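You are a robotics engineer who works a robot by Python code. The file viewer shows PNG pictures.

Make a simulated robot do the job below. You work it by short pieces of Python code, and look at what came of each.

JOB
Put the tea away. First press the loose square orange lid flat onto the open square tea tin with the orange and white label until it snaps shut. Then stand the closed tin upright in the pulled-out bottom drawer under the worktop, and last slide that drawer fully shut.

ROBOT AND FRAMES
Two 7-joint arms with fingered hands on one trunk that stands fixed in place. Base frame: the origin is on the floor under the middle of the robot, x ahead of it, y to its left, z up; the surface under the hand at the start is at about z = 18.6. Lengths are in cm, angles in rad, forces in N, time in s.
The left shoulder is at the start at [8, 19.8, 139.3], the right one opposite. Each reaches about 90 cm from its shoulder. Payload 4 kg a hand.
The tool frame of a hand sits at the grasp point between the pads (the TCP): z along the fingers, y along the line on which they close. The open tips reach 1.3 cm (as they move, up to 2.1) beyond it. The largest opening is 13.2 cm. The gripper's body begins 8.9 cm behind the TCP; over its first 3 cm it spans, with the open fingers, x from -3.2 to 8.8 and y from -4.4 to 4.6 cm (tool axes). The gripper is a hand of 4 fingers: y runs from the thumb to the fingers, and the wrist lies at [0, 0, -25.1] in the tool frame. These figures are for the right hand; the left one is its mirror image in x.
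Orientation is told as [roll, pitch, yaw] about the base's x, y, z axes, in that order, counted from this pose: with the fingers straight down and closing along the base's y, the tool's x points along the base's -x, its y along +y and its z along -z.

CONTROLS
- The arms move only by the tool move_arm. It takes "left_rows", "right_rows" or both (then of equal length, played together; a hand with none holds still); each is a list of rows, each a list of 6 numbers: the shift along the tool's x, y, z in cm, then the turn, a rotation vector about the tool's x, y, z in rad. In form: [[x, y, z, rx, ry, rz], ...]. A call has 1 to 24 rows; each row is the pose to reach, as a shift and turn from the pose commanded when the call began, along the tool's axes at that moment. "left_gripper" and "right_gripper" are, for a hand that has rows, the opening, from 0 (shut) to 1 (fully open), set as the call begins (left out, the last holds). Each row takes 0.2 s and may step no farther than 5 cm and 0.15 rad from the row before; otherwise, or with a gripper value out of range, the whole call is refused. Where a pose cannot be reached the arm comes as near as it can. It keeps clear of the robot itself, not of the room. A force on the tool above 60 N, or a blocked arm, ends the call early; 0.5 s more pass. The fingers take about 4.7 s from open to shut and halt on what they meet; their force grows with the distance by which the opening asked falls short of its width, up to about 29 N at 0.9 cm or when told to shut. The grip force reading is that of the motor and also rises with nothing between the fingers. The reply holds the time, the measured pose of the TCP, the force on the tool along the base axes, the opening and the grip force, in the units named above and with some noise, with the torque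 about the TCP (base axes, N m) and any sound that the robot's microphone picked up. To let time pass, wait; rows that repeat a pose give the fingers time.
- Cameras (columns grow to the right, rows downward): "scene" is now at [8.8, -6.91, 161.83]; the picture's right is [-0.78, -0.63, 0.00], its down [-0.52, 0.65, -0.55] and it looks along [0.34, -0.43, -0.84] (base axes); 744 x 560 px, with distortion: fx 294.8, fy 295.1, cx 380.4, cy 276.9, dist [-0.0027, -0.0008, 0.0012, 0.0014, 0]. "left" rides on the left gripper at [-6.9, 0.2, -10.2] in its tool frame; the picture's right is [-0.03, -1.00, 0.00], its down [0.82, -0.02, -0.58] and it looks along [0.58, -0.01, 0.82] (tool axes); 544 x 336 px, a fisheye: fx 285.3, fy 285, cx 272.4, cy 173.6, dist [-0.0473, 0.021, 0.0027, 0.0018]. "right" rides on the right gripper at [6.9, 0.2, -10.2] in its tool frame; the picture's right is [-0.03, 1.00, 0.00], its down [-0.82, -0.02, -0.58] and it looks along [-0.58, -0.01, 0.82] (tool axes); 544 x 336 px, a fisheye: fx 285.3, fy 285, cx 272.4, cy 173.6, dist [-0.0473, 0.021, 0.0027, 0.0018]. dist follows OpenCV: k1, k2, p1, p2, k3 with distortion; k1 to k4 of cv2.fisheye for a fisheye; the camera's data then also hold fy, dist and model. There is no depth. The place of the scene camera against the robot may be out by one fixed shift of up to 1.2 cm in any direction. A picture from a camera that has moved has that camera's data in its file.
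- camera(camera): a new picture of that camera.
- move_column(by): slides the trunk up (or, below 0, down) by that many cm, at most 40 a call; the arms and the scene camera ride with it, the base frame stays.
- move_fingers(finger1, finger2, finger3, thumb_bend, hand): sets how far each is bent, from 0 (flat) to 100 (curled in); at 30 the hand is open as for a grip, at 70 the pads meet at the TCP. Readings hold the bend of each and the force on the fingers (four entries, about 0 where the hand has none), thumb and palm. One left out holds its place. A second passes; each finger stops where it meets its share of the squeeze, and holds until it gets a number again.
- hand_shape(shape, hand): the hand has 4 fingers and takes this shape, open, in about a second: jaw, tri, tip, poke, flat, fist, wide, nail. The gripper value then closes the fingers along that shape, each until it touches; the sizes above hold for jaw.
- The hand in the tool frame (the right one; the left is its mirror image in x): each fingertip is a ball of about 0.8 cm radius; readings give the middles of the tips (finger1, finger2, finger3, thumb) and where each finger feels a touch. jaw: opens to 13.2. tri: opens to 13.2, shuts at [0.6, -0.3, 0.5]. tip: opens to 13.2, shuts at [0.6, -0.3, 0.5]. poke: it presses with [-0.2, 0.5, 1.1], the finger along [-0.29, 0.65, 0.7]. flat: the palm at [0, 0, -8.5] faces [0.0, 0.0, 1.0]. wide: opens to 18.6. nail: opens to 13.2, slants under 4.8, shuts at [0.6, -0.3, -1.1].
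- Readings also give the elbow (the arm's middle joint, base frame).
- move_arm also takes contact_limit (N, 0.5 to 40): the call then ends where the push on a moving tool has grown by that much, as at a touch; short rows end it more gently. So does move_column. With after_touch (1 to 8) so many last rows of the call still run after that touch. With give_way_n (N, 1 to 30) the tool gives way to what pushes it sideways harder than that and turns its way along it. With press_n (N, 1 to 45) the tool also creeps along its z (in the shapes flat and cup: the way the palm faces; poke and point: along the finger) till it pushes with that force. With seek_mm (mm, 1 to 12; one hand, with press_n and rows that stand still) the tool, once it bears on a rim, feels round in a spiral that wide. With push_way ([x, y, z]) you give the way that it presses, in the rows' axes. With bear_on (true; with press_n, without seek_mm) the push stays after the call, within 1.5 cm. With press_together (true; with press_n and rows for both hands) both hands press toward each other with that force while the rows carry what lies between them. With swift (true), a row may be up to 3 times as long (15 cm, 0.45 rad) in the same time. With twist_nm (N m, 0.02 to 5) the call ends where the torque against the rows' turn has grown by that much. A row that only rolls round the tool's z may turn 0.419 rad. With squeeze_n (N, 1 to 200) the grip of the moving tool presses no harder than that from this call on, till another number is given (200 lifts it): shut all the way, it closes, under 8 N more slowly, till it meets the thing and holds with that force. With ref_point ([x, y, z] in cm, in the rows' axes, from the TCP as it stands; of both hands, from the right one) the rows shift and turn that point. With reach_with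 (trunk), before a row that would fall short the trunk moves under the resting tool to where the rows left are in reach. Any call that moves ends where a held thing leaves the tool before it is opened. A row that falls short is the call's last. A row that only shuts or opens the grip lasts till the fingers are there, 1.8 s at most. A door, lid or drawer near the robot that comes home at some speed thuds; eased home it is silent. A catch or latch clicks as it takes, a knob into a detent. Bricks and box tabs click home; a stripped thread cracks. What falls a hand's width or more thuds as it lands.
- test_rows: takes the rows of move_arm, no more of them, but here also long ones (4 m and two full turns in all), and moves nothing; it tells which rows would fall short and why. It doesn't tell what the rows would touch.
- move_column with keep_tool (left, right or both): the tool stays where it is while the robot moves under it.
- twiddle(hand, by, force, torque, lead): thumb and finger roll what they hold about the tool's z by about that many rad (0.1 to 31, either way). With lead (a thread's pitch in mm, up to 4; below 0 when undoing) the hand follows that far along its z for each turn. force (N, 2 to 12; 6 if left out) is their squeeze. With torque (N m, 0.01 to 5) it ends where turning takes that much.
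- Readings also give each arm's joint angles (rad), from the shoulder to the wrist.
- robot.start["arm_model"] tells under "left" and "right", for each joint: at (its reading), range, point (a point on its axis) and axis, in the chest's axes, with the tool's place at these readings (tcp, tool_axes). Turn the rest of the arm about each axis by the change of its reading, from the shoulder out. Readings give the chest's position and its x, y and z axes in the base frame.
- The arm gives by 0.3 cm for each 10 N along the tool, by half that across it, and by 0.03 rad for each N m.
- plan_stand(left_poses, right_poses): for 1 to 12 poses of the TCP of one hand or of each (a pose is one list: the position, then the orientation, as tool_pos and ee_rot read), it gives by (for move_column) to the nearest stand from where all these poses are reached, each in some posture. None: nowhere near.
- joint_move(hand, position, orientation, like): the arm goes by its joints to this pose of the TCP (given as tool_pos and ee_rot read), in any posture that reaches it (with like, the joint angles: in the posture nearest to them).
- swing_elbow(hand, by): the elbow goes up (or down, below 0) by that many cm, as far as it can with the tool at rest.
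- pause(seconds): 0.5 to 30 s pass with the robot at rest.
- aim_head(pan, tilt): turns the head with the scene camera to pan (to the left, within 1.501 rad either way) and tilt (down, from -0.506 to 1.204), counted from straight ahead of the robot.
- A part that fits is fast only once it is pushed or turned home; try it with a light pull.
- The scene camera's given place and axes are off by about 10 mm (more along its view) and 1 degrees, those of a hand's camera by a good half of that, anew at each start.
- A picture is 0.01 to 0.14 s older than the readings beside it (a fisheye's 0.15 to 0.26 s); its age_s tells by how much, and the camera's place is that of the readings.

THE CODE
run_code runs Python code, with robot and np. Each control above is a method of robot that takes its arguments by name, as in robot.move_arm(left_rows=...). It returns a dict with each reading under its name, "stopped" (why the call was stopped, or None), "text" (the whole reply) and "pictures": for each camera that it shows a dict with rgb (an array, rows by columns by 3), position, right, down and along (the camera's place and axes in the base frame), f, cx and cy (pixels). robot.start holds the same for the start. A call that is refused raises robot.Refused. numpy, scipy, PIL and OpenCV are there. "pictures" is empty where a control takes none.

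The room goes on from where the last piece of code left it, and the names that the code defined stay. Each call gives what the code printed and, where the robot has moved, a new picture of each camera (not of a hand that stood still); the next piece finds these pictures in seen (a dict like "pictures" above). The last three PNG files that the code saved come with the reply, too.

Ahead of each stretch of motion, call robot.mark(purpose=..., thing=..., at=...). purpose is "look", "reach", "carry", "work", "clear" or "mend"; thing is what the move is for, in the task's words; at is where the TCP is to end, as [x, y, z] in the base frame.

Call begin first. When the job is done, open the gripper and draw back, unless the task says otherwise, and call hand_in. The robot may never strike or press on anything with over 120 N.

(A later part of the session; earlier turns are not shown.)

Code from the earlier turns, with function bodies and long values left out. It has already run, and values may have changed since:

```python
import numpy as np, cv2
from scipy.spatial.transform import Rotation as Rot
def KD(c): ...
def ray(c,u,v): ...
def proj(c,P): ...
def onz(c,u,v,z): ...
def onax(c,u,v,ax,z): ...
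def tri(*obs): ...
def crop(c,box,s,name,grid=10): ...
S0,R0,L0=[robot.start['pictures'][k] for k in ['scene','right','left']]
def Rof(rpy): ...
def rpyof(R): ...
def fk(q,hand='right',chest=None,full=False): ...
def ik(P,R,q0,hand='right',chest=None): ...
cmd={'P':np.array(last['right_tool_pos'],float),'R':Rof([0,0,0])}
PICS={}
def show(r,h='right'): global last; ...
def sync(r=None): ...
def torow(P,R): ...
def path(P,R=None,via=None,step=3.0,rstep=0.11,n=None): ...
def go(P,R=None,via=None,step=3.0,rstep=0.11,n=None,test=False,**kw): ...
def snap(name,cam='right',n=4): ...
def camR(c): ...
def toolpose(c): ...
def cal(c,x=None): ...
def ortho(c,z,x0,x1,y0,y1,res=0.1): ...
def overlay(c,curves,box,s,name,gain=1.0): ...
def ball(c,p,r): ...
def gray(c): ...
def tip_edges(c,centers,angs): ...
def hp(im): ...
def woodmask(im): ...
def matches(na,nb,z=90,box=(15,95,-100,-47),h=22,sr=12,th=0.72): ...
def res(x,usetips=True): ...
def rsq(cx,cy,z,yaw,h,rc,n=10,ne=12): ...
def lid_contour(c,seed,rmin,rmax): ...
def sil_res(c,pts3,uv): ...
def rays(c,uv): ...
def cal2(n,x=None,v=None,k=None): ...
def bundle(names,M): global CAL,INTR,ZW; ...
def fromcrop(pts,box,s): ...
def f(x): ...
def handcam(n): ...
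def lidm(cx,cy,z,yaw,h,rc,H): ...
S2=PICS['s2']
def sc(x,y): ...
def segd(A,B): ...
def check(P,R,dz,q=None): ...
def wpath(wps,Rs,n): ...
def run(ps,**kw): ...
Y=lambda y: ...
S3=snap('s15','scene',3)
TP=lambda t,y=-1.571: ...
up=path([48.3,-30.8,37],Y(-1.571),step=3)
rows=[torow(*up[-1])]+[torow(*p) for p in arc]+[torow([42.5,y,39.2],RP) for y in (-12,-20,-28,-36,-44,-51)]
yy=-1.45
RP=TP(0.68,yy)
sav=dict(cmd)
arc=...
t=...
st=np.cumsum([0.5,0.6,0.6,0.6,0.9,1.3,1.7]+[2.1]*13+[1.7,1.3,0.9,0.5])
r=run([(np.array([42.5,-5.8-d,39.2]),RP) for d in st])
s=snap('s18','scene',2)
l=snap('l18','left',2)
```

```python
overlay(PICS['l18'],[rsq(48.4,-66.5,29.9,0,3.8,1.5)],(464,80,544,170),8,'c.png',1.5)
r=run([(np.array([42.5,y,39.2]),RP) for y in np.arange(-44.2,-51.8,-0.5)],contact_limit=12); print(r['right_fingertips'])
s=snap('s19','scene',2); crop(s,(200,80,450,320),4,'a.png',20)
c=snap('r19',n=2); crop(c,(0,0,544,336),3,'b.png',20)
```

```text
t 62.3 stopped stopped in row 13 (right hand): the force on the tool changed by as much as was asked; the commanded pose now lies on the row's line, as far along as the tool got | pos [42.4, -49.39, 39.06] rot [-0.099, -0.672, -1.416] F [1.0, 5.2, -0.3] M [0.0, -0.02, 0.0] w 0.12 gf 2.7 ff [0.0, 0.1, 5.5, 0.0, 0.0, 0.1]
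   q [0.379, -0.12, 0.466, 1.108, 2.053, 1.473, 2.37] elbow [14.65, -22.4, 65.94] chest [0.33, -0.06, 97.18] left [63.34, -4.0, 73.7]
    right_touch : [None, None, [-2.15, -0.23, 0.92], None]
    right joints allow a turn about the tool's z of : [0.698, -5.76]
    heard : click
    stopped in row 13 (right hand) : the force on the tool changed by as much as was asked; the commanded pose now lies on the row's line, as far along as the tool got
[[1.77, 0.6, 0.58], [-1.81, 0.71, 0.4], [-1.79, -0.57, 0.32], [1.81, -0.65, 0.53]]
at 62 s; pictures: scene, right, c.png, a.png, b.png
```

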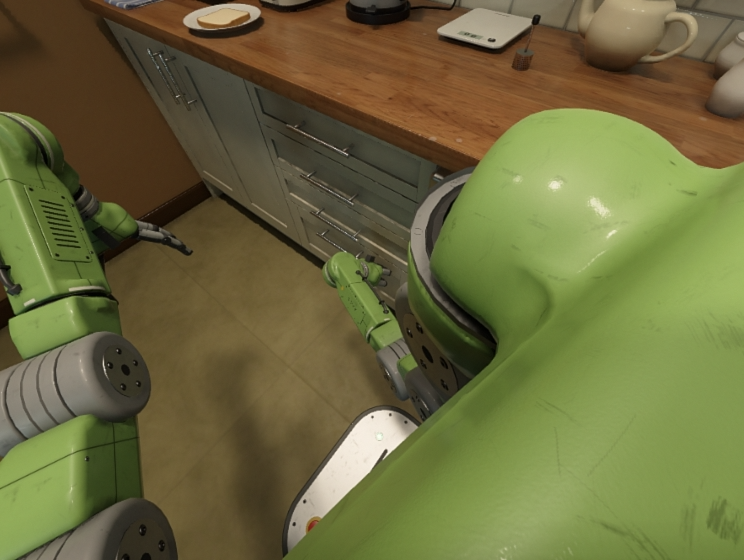

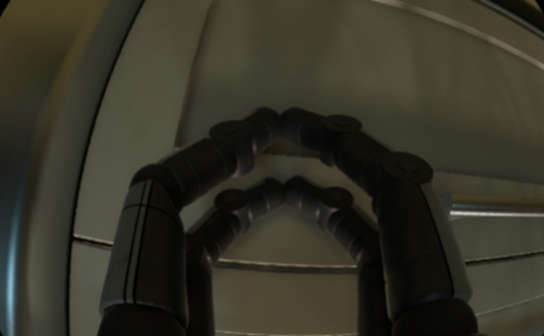

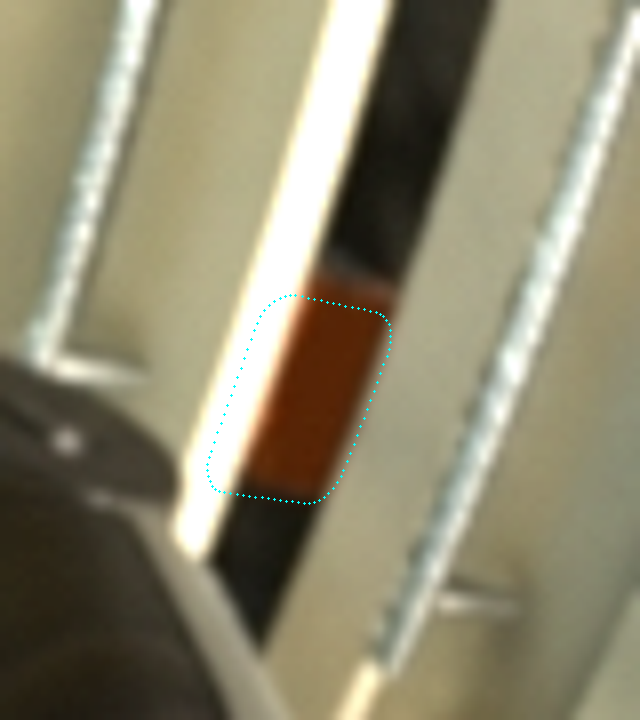

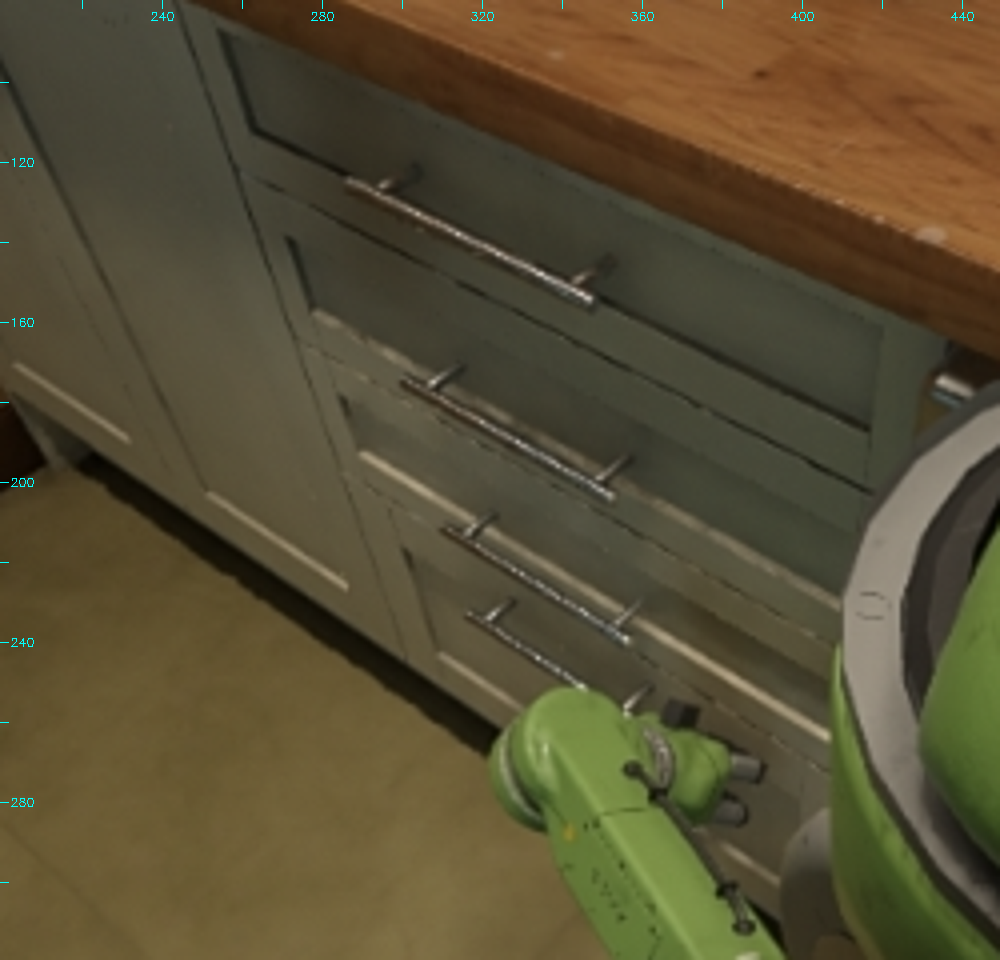

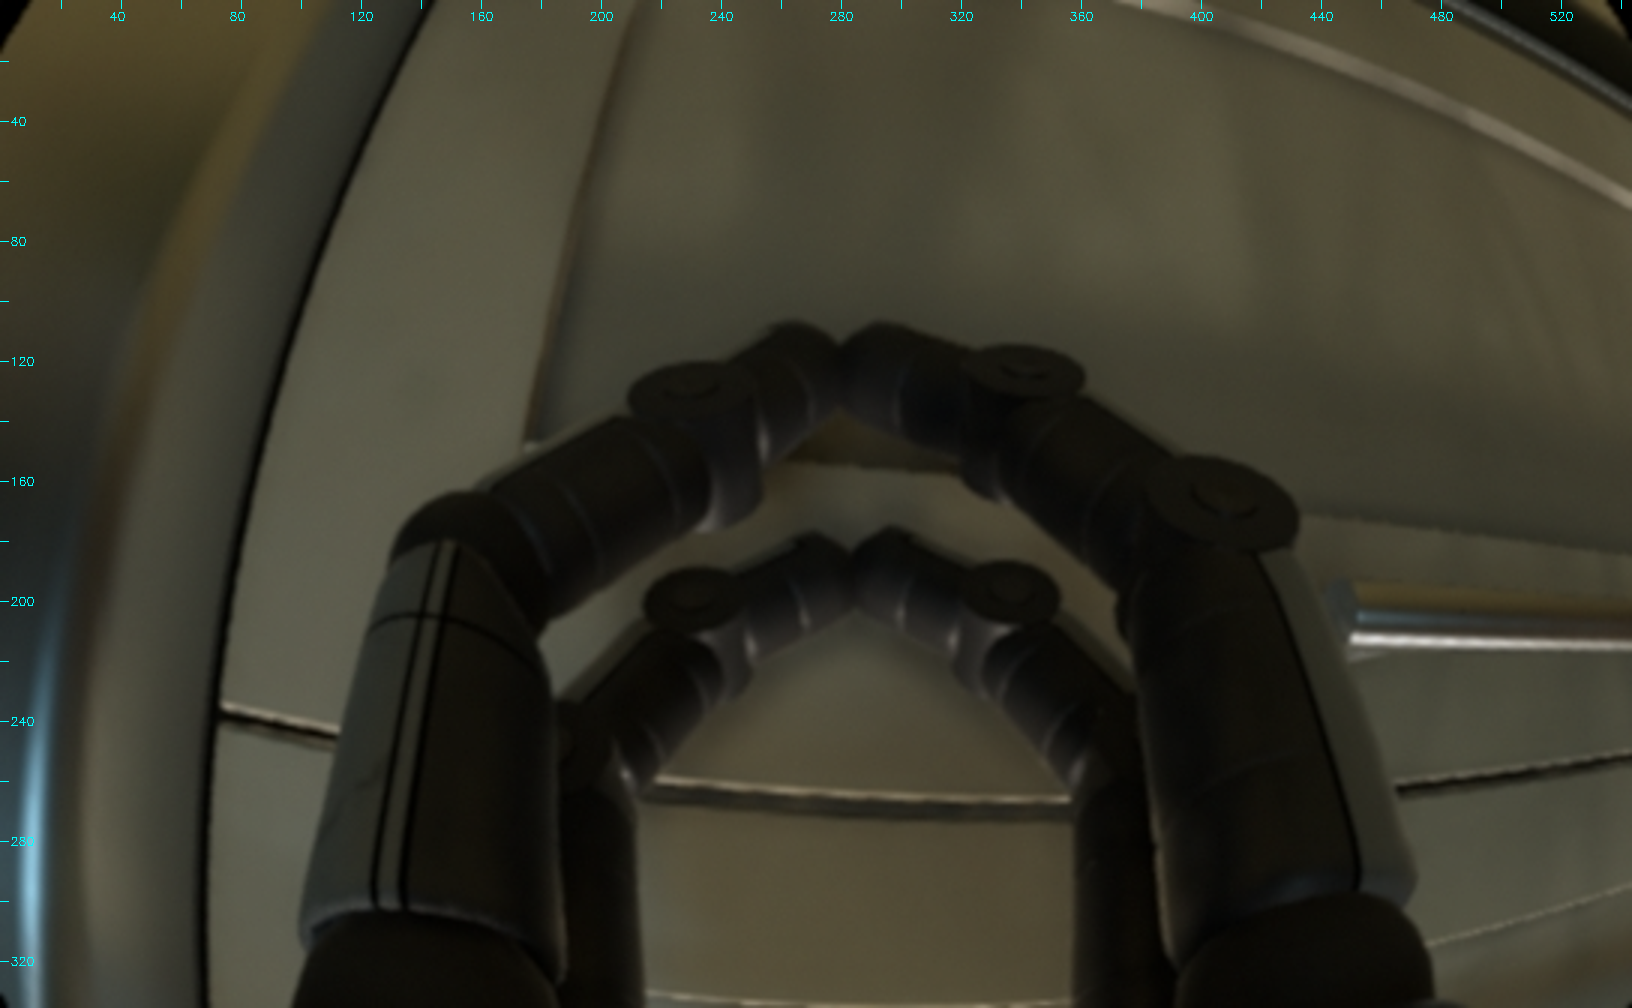

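```python
robot.mark(purpose='clear',thing='bottom drawer',at=[42.5,-30,44])
r=go([42.5,-30,44],step=1.8,right_gripper=1.0)
s=snap('s20','scene',2); crop(s,(200,80,450,320),4,'a.png',20)
l=snap('l20','left',2); crop(l,(300,0,544,240),4,'b.png',20)
```

```text
t 65.6 stopped None | pos [42.59, -29.72, 44.02] rot [-0.098, -0.676, -1.415] F [0.3, 0.6, -0.6] M [-0.03, 0.02, -0.01] w 13.15 gf 0.1 ff [0.0, 0.1, 0.1, 0.0, 0.0, 0.0]
   q [-0.166, -0.284, 0.627, 1.257, 1.754, 2.093, 2.421] elbow [12.11, -19.05, 66.6] chest [0.33, -0.03, 97.18] left [63.35, -4.01, 73.7]
    right joints allow a turn about the tool's z of : [0.524, -5.934]
at 66 s; pictures: scene, right, a.png, b.png
```

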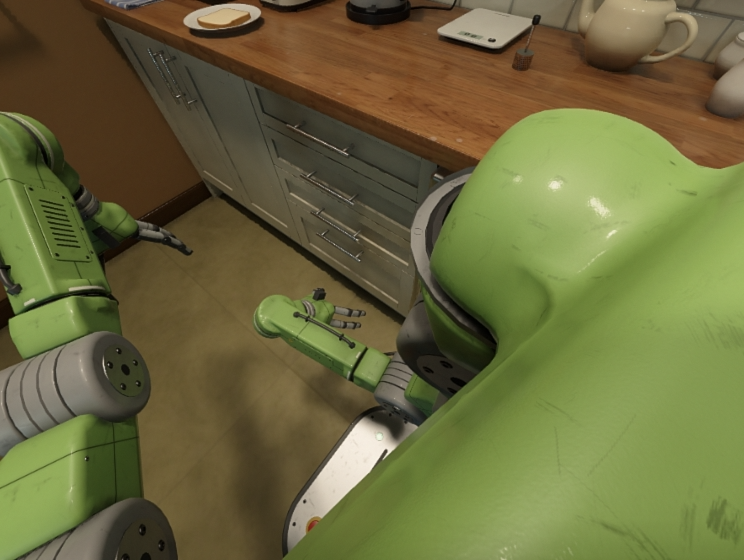

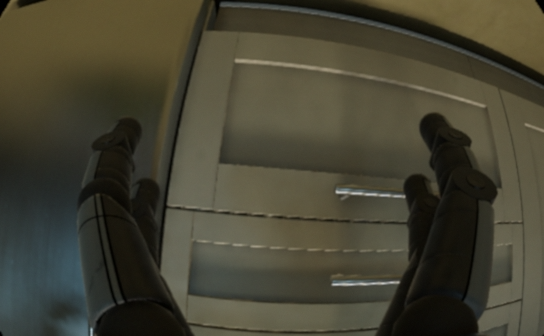

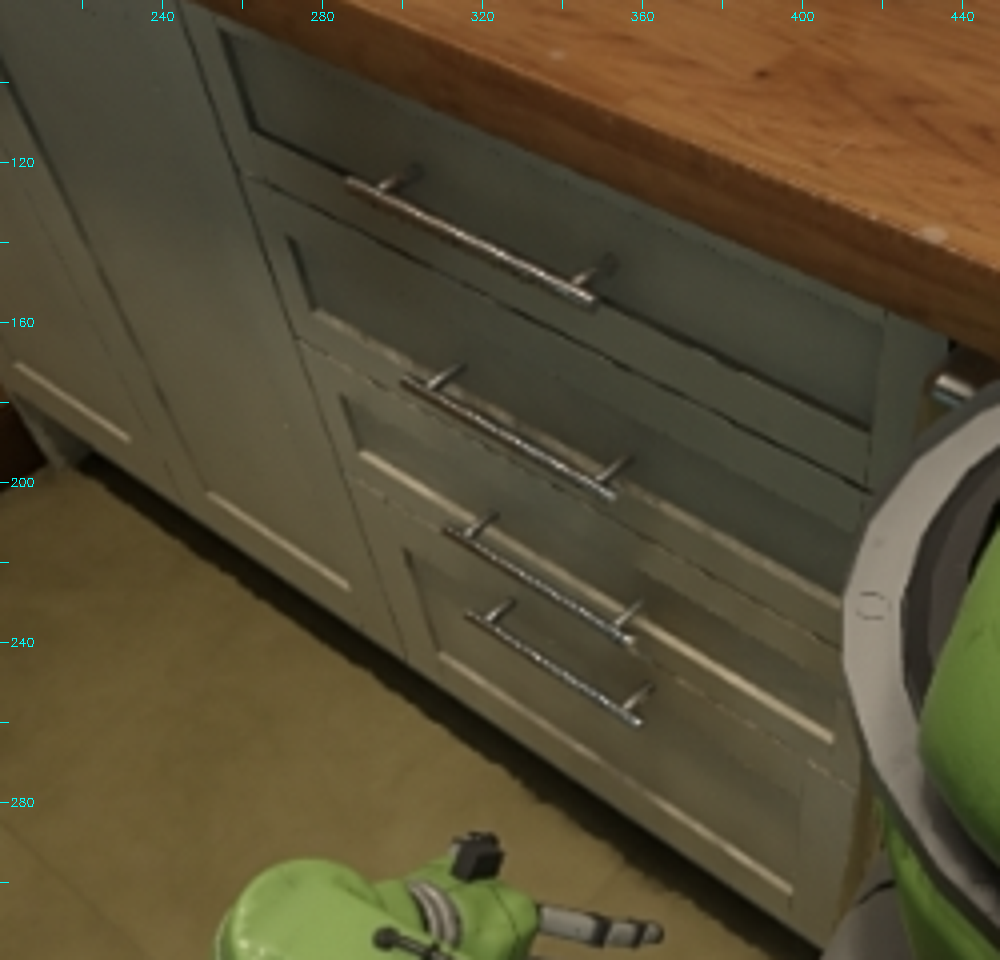

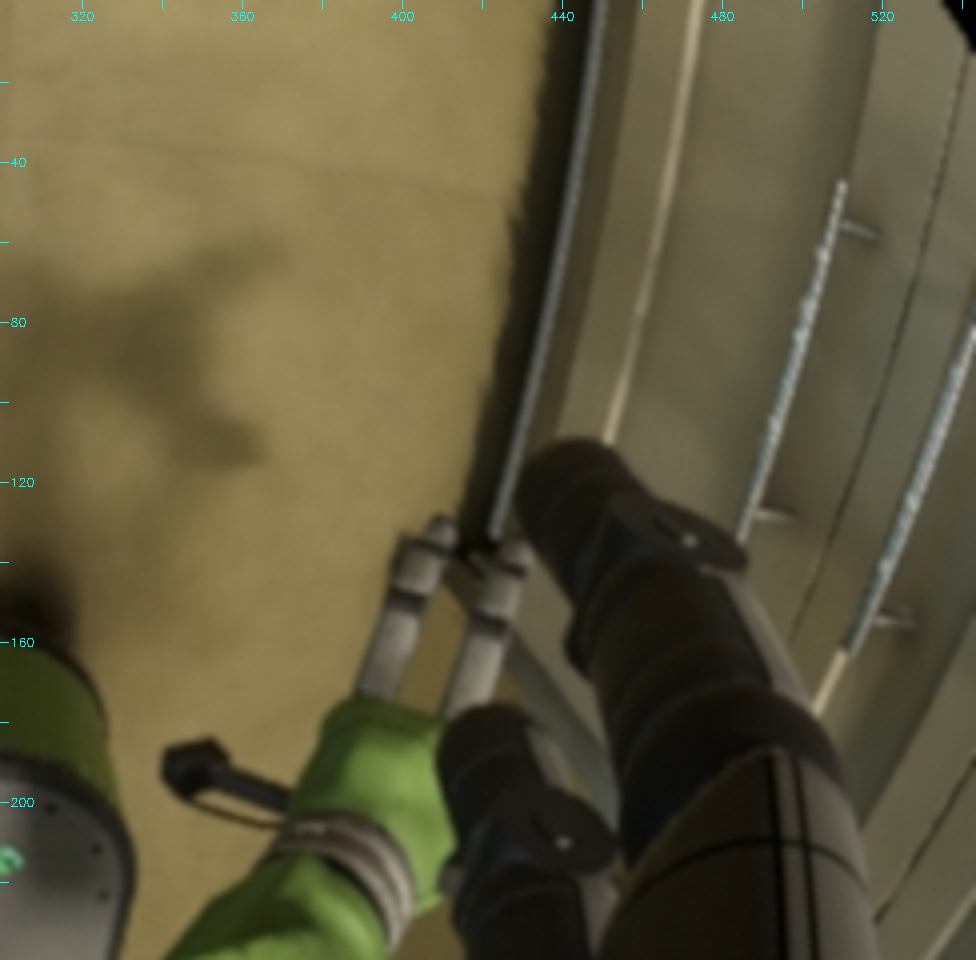

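Request:
hand_in()

```text
Handed in.
```

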